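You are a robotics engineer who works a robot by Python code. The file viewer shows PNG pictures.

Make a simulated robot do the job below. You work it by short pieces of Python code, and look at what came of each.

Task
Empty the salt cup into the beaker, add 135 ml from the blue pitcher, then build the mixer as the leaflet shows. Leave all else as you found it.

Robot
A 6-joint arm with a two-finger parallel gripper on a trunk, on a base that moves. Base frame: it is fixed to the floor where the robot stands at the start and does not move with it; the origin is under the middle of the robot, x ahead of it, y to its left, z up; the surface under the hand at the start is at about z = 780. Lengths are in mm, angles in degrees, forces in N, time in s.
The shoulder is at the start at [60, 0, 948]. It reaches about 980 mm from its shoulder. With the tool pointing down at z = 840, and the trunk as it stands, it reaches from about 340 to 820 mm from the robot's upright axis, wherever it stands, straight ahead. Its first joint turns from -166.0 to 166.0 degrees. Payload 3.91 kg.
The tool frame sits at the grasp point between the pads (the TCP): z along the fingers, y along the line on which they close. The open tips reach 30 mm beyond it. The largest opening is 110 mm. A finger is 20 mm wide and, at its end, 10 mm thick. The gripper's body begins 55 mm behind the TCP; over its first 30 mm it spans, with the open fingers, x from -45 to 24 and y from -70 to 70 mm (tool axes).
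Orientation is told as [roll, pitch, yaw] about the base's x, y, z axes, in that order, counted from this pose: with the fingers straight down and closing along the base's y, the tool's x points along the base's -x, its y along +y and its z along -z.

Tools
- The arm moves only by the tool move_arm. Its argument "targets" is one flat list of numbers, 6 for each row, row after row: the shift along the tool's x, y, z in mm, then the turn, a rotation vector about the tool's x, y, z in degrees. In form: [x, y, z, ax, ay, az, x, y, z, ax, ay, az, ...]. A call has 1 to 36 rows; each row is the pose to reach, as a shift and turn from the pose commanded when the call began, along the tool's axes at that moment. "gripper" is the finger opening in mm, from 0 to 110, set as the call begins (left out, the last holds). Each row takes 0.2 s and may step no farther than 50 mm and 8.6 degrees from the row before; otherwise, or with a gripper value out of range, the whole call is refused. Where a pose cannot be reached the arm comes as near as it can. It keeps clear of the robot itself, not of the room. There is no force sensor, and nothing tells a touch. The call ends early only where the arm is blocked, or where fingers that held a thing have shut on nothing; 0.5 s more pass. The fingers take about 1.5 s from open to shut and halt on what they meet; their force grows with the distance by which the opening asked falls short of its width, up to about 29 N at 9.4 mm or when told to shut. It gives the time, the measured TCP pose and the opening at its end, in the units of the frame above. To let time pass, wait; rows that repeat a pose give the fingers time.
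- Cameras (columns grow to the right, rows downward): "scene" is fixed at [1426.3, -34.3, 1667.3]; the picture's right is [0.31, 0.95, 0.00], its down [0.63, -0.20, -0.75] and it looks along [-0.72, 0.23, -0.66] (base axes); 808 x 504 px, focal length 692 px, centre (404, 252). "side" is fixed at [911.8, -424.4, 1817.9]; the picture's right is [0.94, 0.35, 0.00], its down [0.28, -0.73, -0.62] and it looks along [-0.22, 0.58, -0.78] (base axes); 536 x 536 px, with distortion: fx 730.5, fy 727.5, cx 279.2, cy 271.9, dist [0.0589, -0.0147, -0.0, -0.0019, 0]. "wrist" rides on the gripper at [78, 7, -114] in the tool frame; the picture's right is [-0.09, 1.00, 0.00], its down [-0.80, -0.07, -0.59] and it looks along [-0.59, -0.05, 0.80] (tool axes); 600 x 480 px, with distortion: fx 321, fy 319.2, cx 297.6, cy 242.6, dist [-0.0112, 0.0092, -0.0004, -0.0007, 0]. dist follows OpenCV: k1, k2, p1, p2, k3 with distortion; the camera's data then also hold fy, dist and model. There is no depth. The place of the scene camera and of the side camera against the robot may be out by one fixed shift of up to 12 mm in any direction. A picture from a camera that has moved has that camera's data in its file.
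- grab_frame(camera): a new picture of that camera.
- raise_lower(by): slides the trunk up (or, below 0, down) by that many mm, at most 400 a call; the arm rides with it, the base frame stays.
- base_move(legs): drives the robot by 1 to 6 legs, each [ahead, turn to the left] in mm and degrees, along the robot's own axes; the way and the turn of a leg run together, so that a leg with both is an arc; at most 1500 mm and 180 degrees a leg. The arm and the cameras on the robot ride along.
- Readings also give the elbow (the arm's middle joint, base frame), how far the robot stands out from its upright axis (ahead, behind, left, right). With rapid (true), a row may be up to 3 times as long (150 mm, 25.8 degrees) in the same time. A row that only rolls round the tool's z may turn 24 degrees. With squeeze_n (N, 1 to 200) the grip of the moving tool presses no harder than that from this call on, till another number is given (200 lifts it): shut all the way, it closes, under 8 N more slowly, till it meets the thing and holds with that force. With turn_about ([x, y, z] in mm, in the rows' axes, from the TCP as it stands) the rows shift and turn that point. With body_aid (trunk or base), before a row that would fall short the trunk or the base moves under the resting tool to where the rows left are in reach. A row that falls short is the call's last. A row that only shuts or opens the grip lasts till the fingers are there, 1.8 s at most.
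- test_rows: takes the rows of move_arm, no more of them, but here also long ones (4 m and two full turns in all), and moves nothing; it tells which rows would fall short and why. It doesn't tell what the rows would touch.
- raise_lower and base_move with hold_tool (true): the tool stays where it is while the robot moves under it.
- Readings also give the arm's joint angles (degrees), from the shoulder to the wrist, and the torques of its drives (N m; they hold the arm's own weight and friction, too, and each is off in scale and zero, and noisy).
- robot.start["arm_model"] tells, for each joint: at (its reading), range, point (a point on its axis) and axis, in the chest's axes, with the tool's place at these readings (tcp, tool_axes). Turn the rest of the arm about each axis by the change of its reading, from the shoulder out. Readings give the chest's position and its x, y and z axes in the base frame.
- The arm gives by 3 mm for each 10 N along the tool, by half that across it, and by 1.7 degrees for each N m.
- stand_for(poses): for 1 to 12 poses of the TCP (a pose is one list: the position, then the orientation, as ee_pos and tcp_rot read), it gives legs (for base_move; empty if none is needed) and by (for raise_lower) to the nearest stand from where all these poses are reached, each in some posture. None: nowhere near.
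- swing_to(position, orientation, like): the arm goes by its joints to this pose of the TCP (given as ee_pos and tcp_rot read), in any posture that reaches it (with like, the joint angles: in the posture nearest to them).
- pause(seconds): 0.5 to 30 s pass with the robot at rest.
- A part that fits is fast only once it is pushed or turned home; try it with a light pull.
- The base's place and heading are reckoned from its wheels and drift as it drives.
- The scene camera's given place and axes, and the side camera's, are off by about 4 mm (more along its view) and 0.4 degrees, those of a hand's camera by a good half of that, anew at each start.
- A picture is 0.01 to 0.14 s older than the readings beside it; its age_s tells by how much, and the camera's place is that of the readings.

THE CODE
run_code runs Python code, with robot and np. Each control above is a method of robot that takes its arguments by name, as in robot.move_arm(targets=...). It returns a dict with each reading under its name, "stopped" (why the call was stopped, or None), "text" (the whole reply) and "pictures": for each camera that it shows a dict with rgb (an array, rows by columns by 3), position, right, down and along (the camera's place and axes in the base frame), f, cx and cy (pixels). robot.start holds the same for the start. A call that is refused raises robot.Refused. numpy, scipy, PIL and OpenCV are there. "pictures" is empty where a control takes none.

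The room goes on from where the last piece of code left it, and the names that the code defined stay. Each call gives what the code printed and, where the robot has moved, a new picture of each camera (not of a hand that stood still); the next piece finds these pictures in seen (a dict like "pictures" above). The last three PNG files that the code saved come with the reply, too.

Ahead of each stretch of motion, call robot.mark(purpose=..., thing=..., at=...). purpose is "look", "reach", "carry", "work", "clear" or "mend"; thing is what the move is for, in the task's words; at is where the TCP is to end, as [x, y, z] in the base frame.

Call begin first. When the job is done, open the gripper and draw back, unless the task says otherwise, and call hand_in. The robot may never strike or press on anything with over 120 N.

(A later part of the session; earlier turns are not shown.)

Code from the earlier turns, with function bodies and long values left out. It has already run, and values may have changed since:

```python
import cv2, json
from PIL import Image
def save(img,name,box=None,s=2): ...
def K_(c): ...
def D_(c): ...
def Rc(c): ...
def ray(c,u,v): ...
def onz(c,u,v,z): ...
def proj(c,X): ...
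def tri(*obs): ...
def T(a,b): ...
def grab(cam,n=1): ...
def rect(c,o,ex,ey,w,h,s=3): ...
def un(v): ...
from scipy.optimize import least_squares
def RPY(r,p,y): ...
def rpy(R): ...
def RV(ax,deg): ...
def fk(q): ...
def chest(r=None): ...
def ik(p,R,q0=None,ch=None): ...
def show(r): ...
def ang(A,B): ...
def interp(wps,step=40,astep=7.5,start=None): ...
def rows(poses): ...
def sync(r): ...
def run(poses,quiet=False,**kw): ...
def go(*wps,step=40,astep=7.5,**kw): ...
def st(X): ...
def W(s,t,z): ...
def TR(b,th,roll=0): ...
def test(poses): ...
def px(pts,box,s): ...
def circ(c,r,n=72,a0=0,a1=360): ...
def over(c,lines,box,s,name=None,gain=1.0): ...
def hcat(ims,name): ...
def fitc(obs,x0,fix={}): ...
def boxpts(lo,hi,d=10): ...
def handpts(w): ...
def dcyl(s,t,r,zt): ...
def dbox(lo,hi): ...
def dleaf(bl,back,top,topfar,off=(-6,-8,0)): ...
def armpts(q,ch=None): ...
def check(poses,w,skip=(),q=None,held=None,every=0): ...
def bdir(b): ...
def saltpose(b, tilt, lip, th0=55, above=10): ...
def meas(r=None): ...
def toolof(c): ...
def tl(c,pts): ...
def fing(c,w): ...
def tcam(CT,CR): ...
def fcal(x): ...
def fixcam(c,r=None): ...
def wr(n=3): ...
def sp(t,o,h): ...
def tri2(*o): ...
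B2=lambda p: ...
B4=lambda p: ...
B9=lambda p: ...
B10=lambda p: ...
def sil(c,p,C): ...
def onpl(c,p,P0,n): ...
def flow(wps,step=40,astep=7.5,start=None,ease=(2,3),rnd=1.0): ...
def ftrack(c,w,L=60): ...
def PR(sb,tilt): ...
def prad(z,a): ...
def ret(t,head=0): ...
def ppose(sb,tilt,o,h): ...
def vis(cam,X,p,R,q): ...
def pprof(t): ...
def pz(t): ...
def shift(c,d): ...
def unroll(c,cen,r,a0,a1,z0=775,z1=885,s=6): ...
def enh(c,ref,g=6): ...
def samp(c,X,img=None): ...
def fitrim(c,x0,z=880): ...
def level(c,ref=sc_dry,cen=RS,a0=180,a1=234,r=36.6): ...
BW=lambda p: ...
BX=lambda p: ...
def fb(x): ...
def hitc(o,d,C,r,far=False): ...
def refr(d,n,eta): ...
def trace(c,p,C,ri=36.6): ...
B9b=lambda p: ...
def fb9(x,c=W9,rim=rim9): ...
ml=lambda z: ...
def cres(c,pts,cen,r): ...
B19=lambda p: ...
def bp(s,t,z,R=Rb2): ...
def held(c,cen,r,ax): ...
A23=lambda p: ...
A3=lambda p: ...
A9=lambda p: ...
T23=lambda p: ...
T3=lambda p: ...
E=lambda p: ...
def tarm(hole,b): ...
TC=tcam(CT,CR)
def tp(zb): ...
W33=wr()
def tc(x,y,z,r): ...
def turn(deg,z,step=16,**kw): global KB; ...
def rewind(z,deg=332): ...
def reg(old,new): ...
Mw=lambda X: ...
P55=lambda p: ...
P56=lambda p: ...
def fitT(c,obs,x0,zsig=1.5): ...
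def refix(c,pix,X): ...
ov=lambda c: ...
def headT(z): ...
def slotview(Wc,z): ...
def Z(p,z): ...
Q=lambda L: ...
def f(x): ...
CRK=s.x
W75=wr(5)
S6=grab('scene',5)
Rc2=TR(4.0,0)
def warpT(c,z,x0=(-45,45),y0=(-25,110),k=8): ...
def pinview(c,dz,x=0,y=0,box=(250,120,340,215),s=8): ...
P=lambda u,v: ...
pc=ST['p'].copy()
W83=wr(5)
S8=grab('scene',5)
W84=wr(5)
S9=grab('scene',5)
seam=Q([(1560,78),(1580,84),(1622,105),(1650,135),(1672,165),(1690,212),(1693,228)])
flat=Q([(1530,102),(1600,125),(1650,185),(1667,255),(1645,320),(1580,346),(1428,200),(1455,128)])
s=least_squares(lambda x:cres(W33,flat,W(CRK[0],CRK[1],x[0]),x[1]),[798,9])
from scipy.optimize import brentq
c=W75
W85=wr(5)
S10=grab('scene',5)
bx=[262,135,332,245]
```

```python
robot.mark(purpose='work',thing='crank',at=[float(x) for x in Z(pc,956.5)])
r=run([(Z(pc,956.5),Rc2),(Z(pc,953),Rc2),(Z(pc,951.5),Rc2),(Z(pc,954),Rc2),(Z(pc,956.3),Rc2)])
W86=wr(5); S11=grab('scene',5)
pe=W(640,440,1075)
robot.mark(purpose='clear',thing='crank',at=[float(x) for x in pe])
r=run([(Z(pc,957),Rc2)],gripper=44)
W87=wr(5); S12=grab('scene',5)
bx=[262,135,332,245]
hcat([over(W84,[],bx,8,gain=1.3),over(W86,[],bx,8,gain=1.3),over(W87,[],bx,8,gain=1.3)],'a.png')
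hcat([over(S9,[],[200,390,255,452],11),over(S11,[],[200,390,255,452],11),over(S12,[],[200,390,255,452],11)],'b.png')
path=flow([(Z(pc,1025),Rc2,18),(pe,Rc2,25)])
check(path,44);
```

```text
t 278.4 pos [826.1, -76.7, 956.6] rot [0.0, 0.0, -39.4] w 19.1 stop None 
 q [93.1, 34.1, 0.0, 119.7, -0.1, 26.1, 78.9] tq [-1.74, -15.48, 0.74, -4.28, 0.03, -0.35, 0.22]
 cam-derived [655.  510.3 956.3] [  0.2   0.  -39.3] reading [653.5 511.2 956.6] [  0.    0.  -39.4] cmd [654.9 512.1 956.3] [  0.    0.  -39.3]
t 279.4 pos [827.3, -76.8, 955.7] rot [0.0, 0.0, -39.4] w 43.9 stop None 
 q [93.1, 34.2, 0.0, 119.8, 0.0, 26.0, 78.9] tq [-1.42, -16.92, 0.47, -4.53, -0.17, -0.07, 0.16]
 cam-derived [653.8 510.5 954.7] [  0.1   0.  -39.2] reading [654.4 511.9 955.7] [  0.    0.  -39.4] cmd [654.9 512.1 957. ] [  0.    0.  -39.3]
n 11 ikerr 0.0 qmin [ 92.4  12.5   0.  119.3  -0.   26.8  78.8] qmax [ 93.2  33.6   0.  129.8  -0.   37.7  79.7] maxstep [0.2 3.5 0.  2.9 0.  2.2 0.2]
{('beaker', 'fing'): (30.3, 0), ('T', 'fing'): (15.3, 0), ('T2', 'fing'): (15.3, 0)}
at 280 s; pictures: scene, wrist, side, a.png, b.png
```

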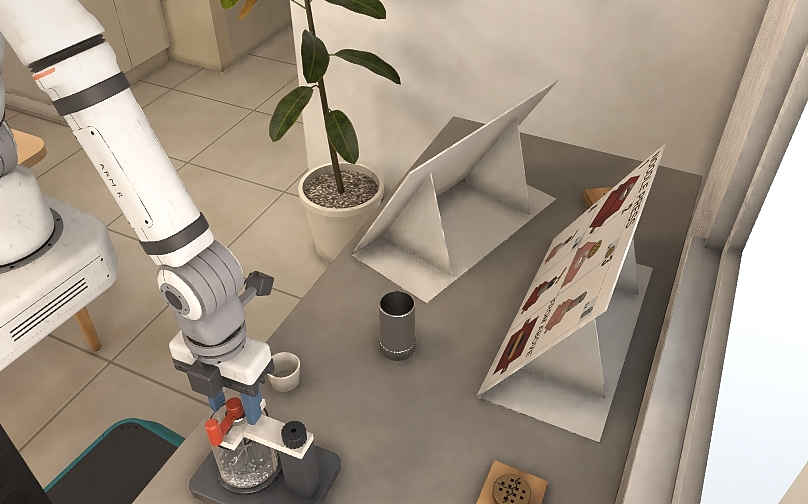

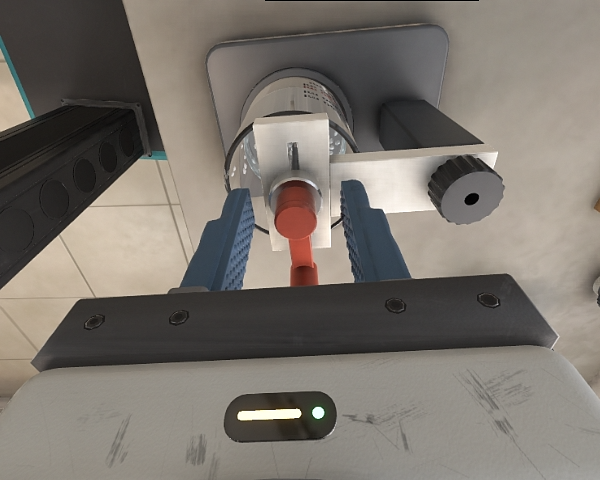

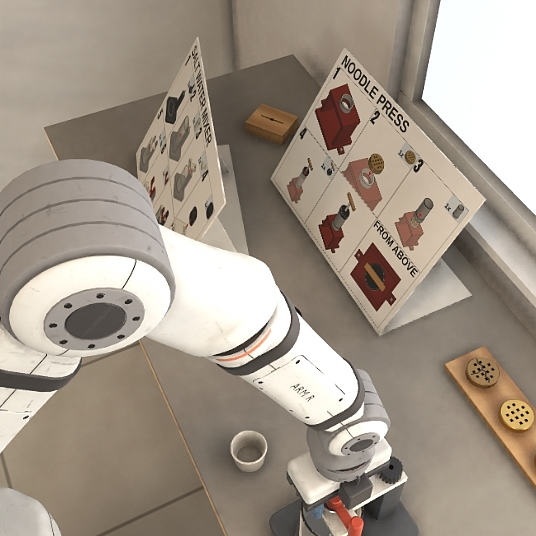

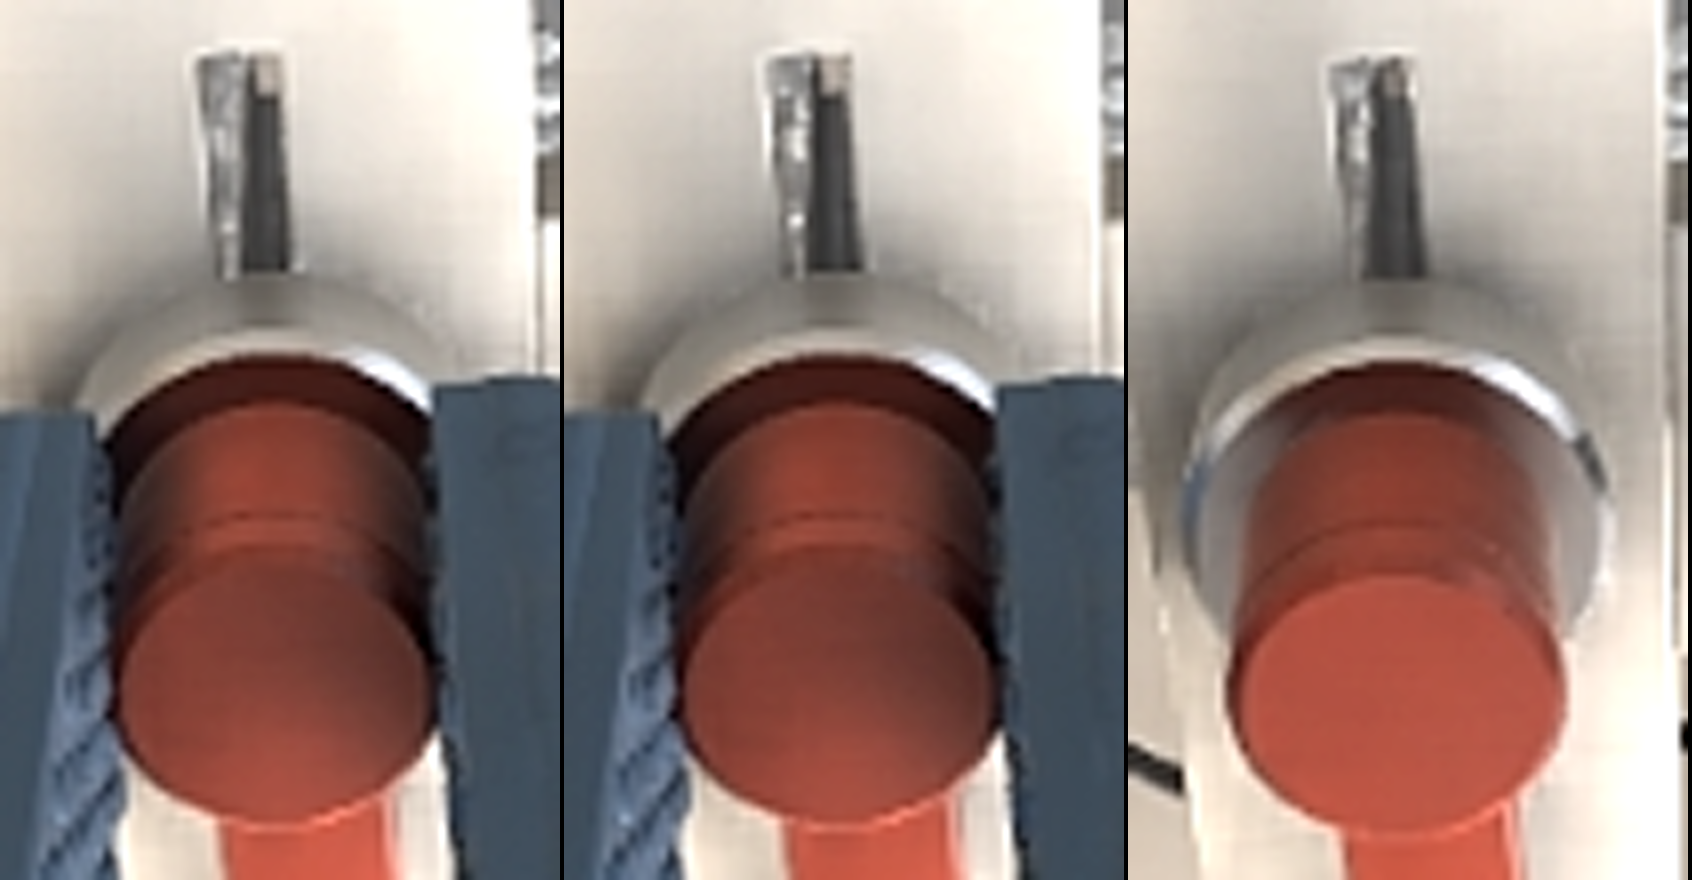

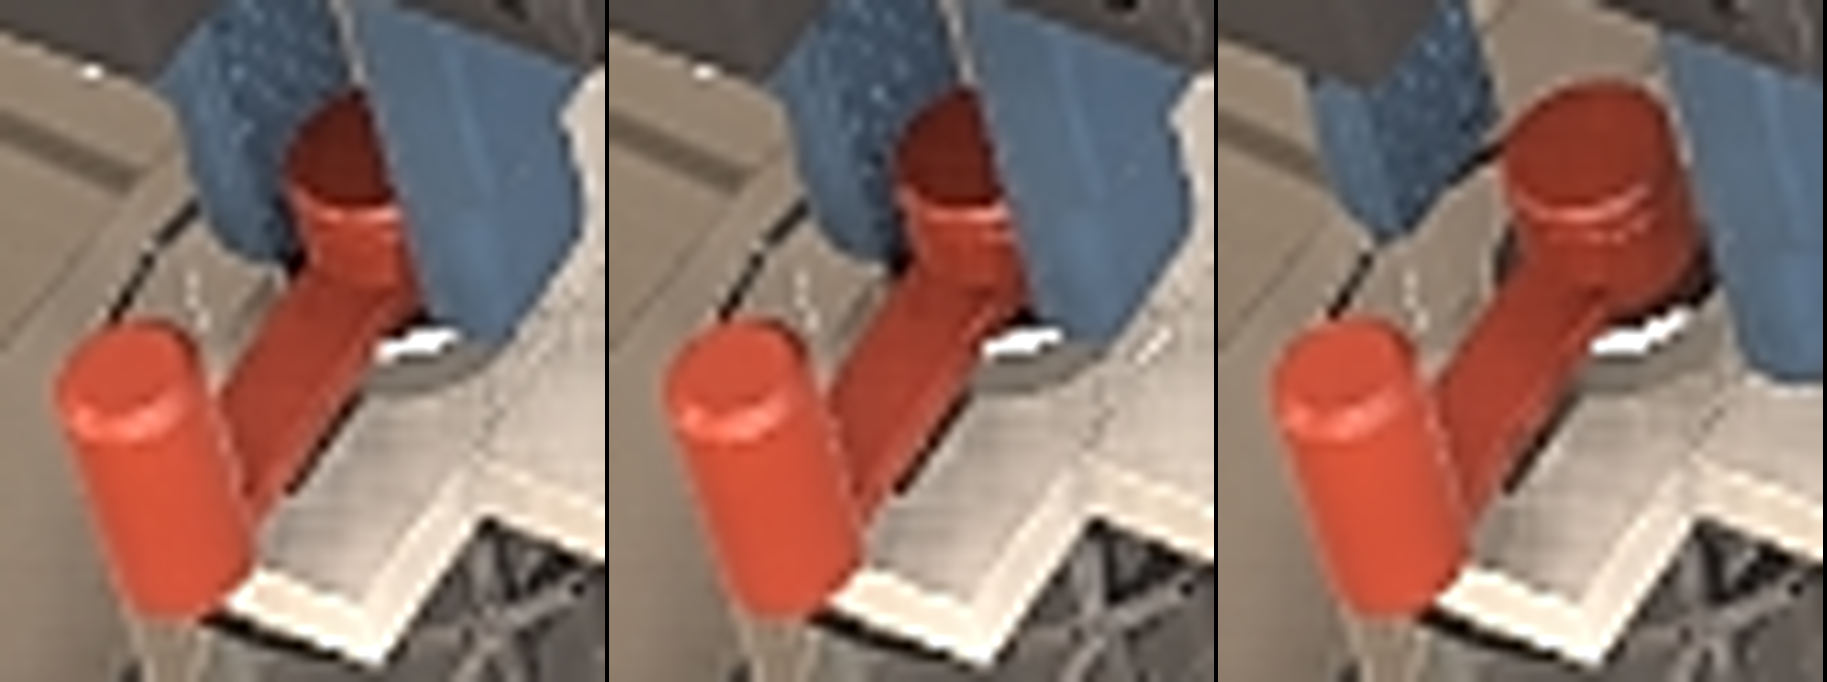

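```python
pe=W(640,445,1110)
robot.mark(purpose='clear',thing='crank',at=[float(x) for x in pe])
path=flow([(Z(pc,1025),Rc2,20),(pe,Rc2,28)])
r=run(path,gripper=80)
W88=wr(5); S13=grab('scene',5); D13=grab('side',5)
P0=robot.start['pictures']
Image.fromarray(np.vstack([np.hstack([P0['scene']['rgb'],S13['rgb']])])).save('a.png')
Image.fromarray(cv2.resize(np.hstack([P0['side']['rgb'],D13['rgb']]),None,fx=1.5,fy=1.5,interpolation=cv2.INTER_CUBIC)).save('b.png')
hcat([over(S13,[],[180,380,345,504],6),over(W88,[],[230,0,450,170],4)],'c.png')
```

```text
t 282.3 pos [769.0, -114.8, 1108.1] rot [0.0, 0.0, -39.4] w 80.3 stop None 
 q [92.0, 9.1, 0.0, 127.4, 0.0, 43.4, 80.0] tq [-0.91, -11.16, 0.53, -6.04, -0.17, 0.02, 0.16]
 cam-derived [ 637.4  443.8 1108. ] [  0.1   0.1 -39.3] reading [ 638.1  444.3 1108.1] [  0.    0.  -39.4] cmd [ 640.  445. 1110.] [  0.    0.  -39.3]
at 282 s; pictures: scene, wrist, side, a.png, b.png, c.png
```

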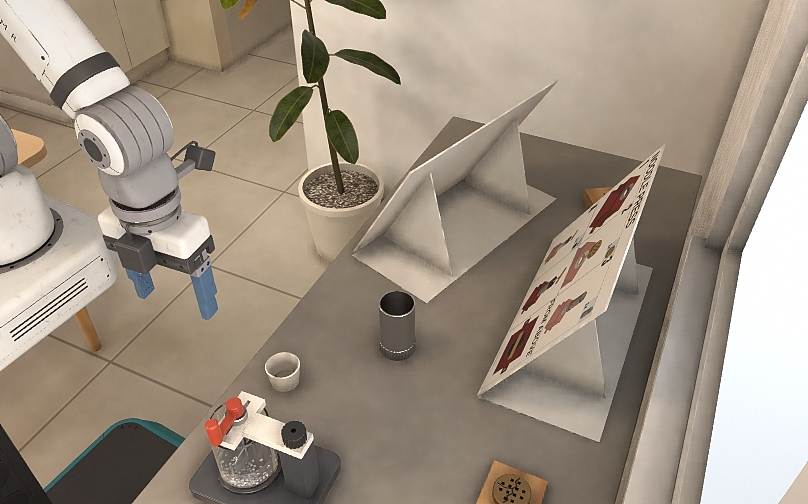

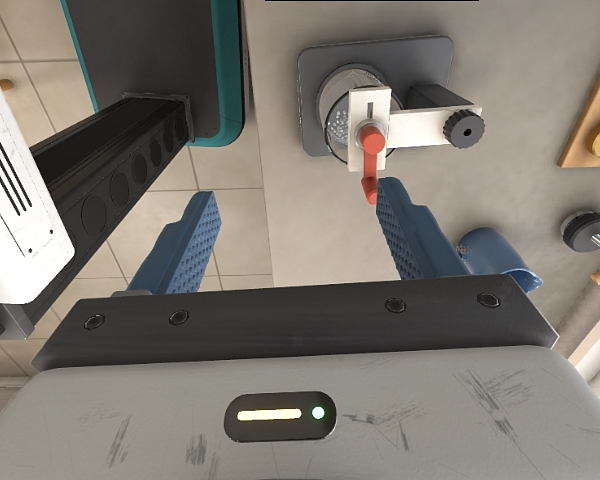

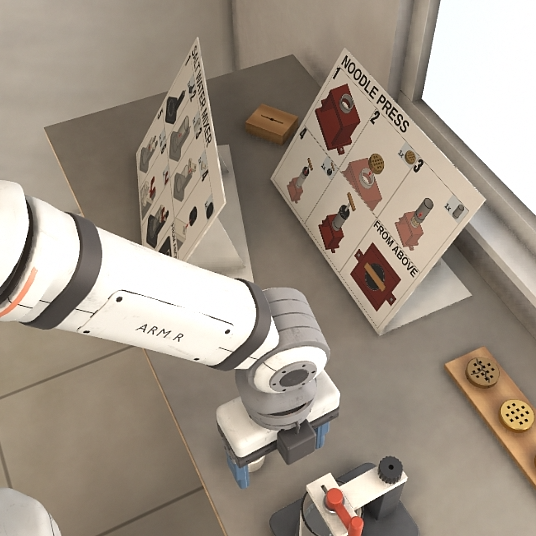

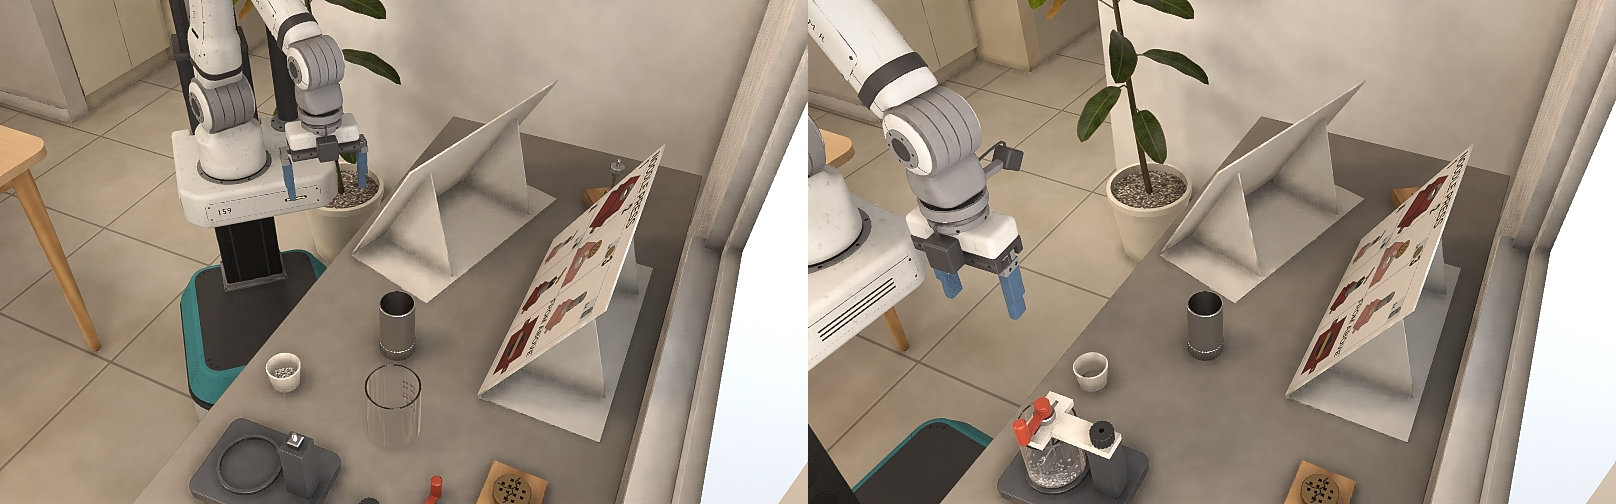

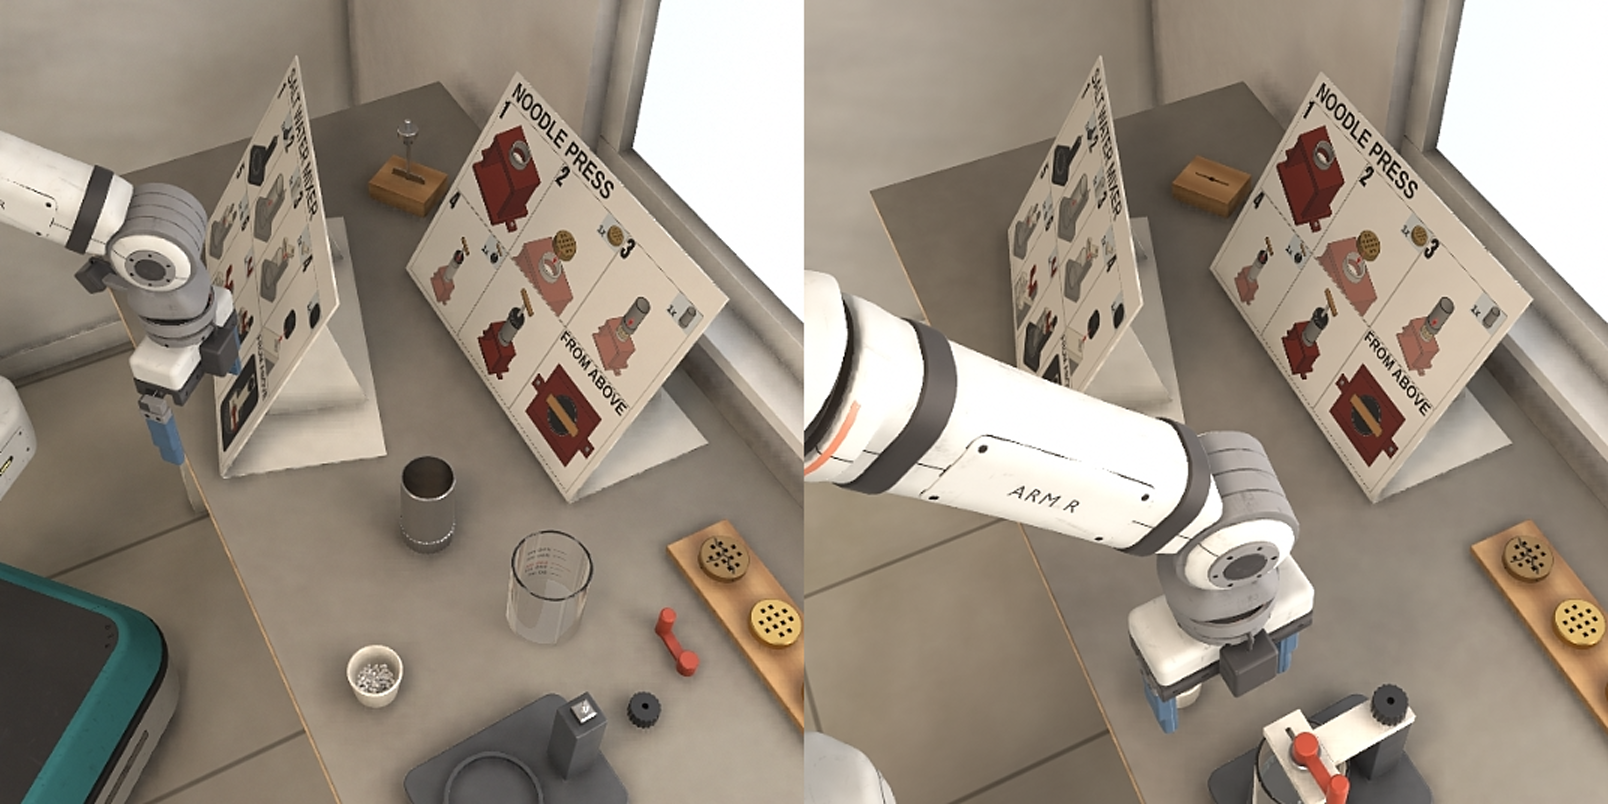

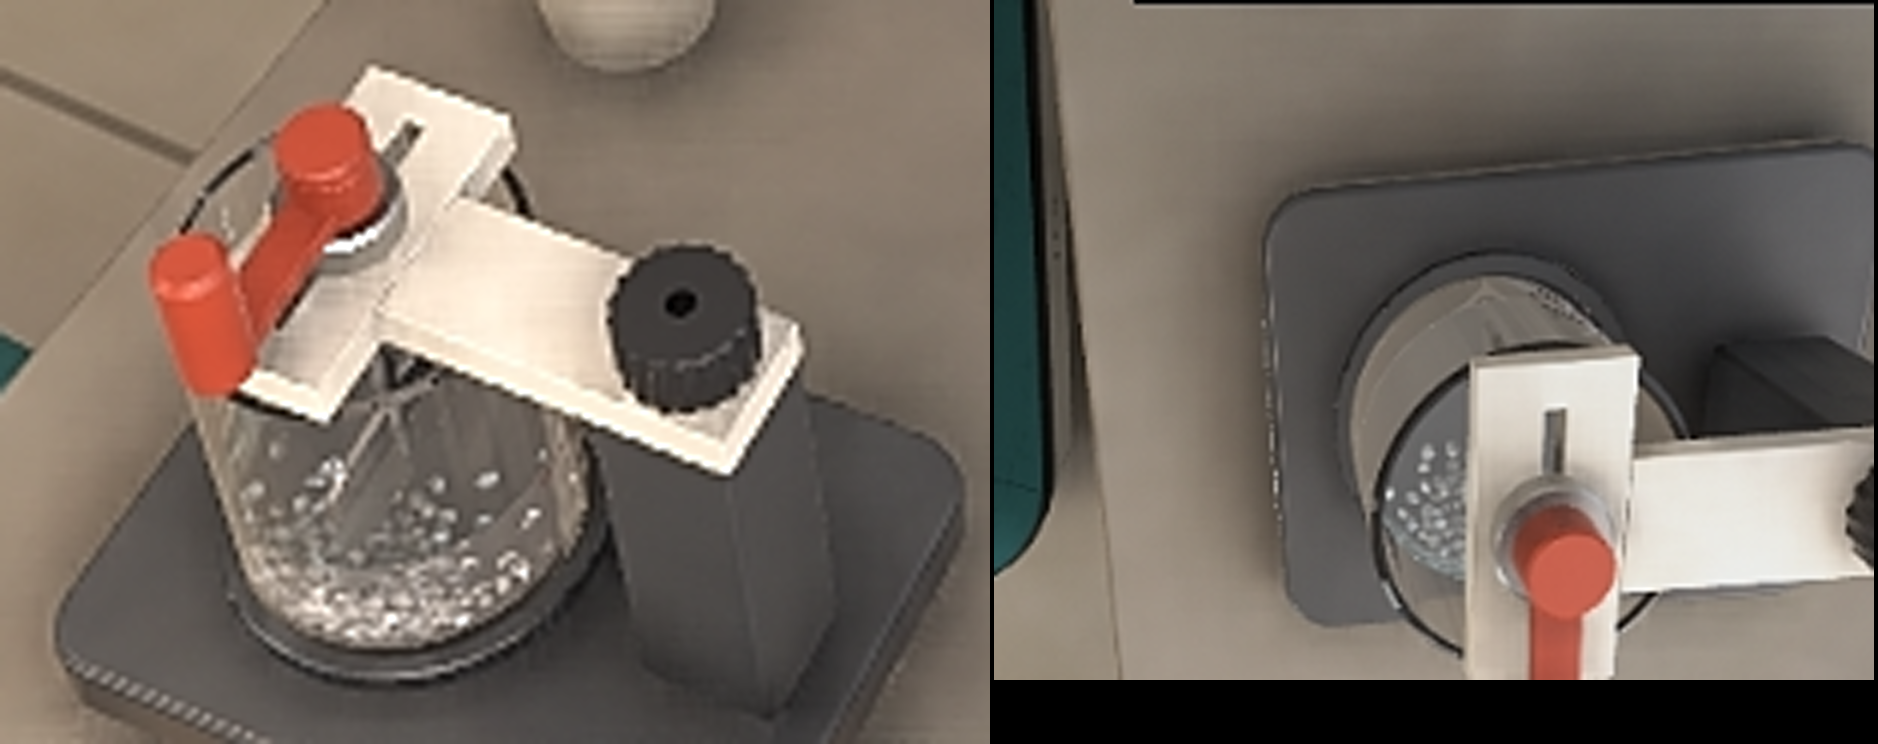

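Request:
hand_in()

```text
Handed in.
```

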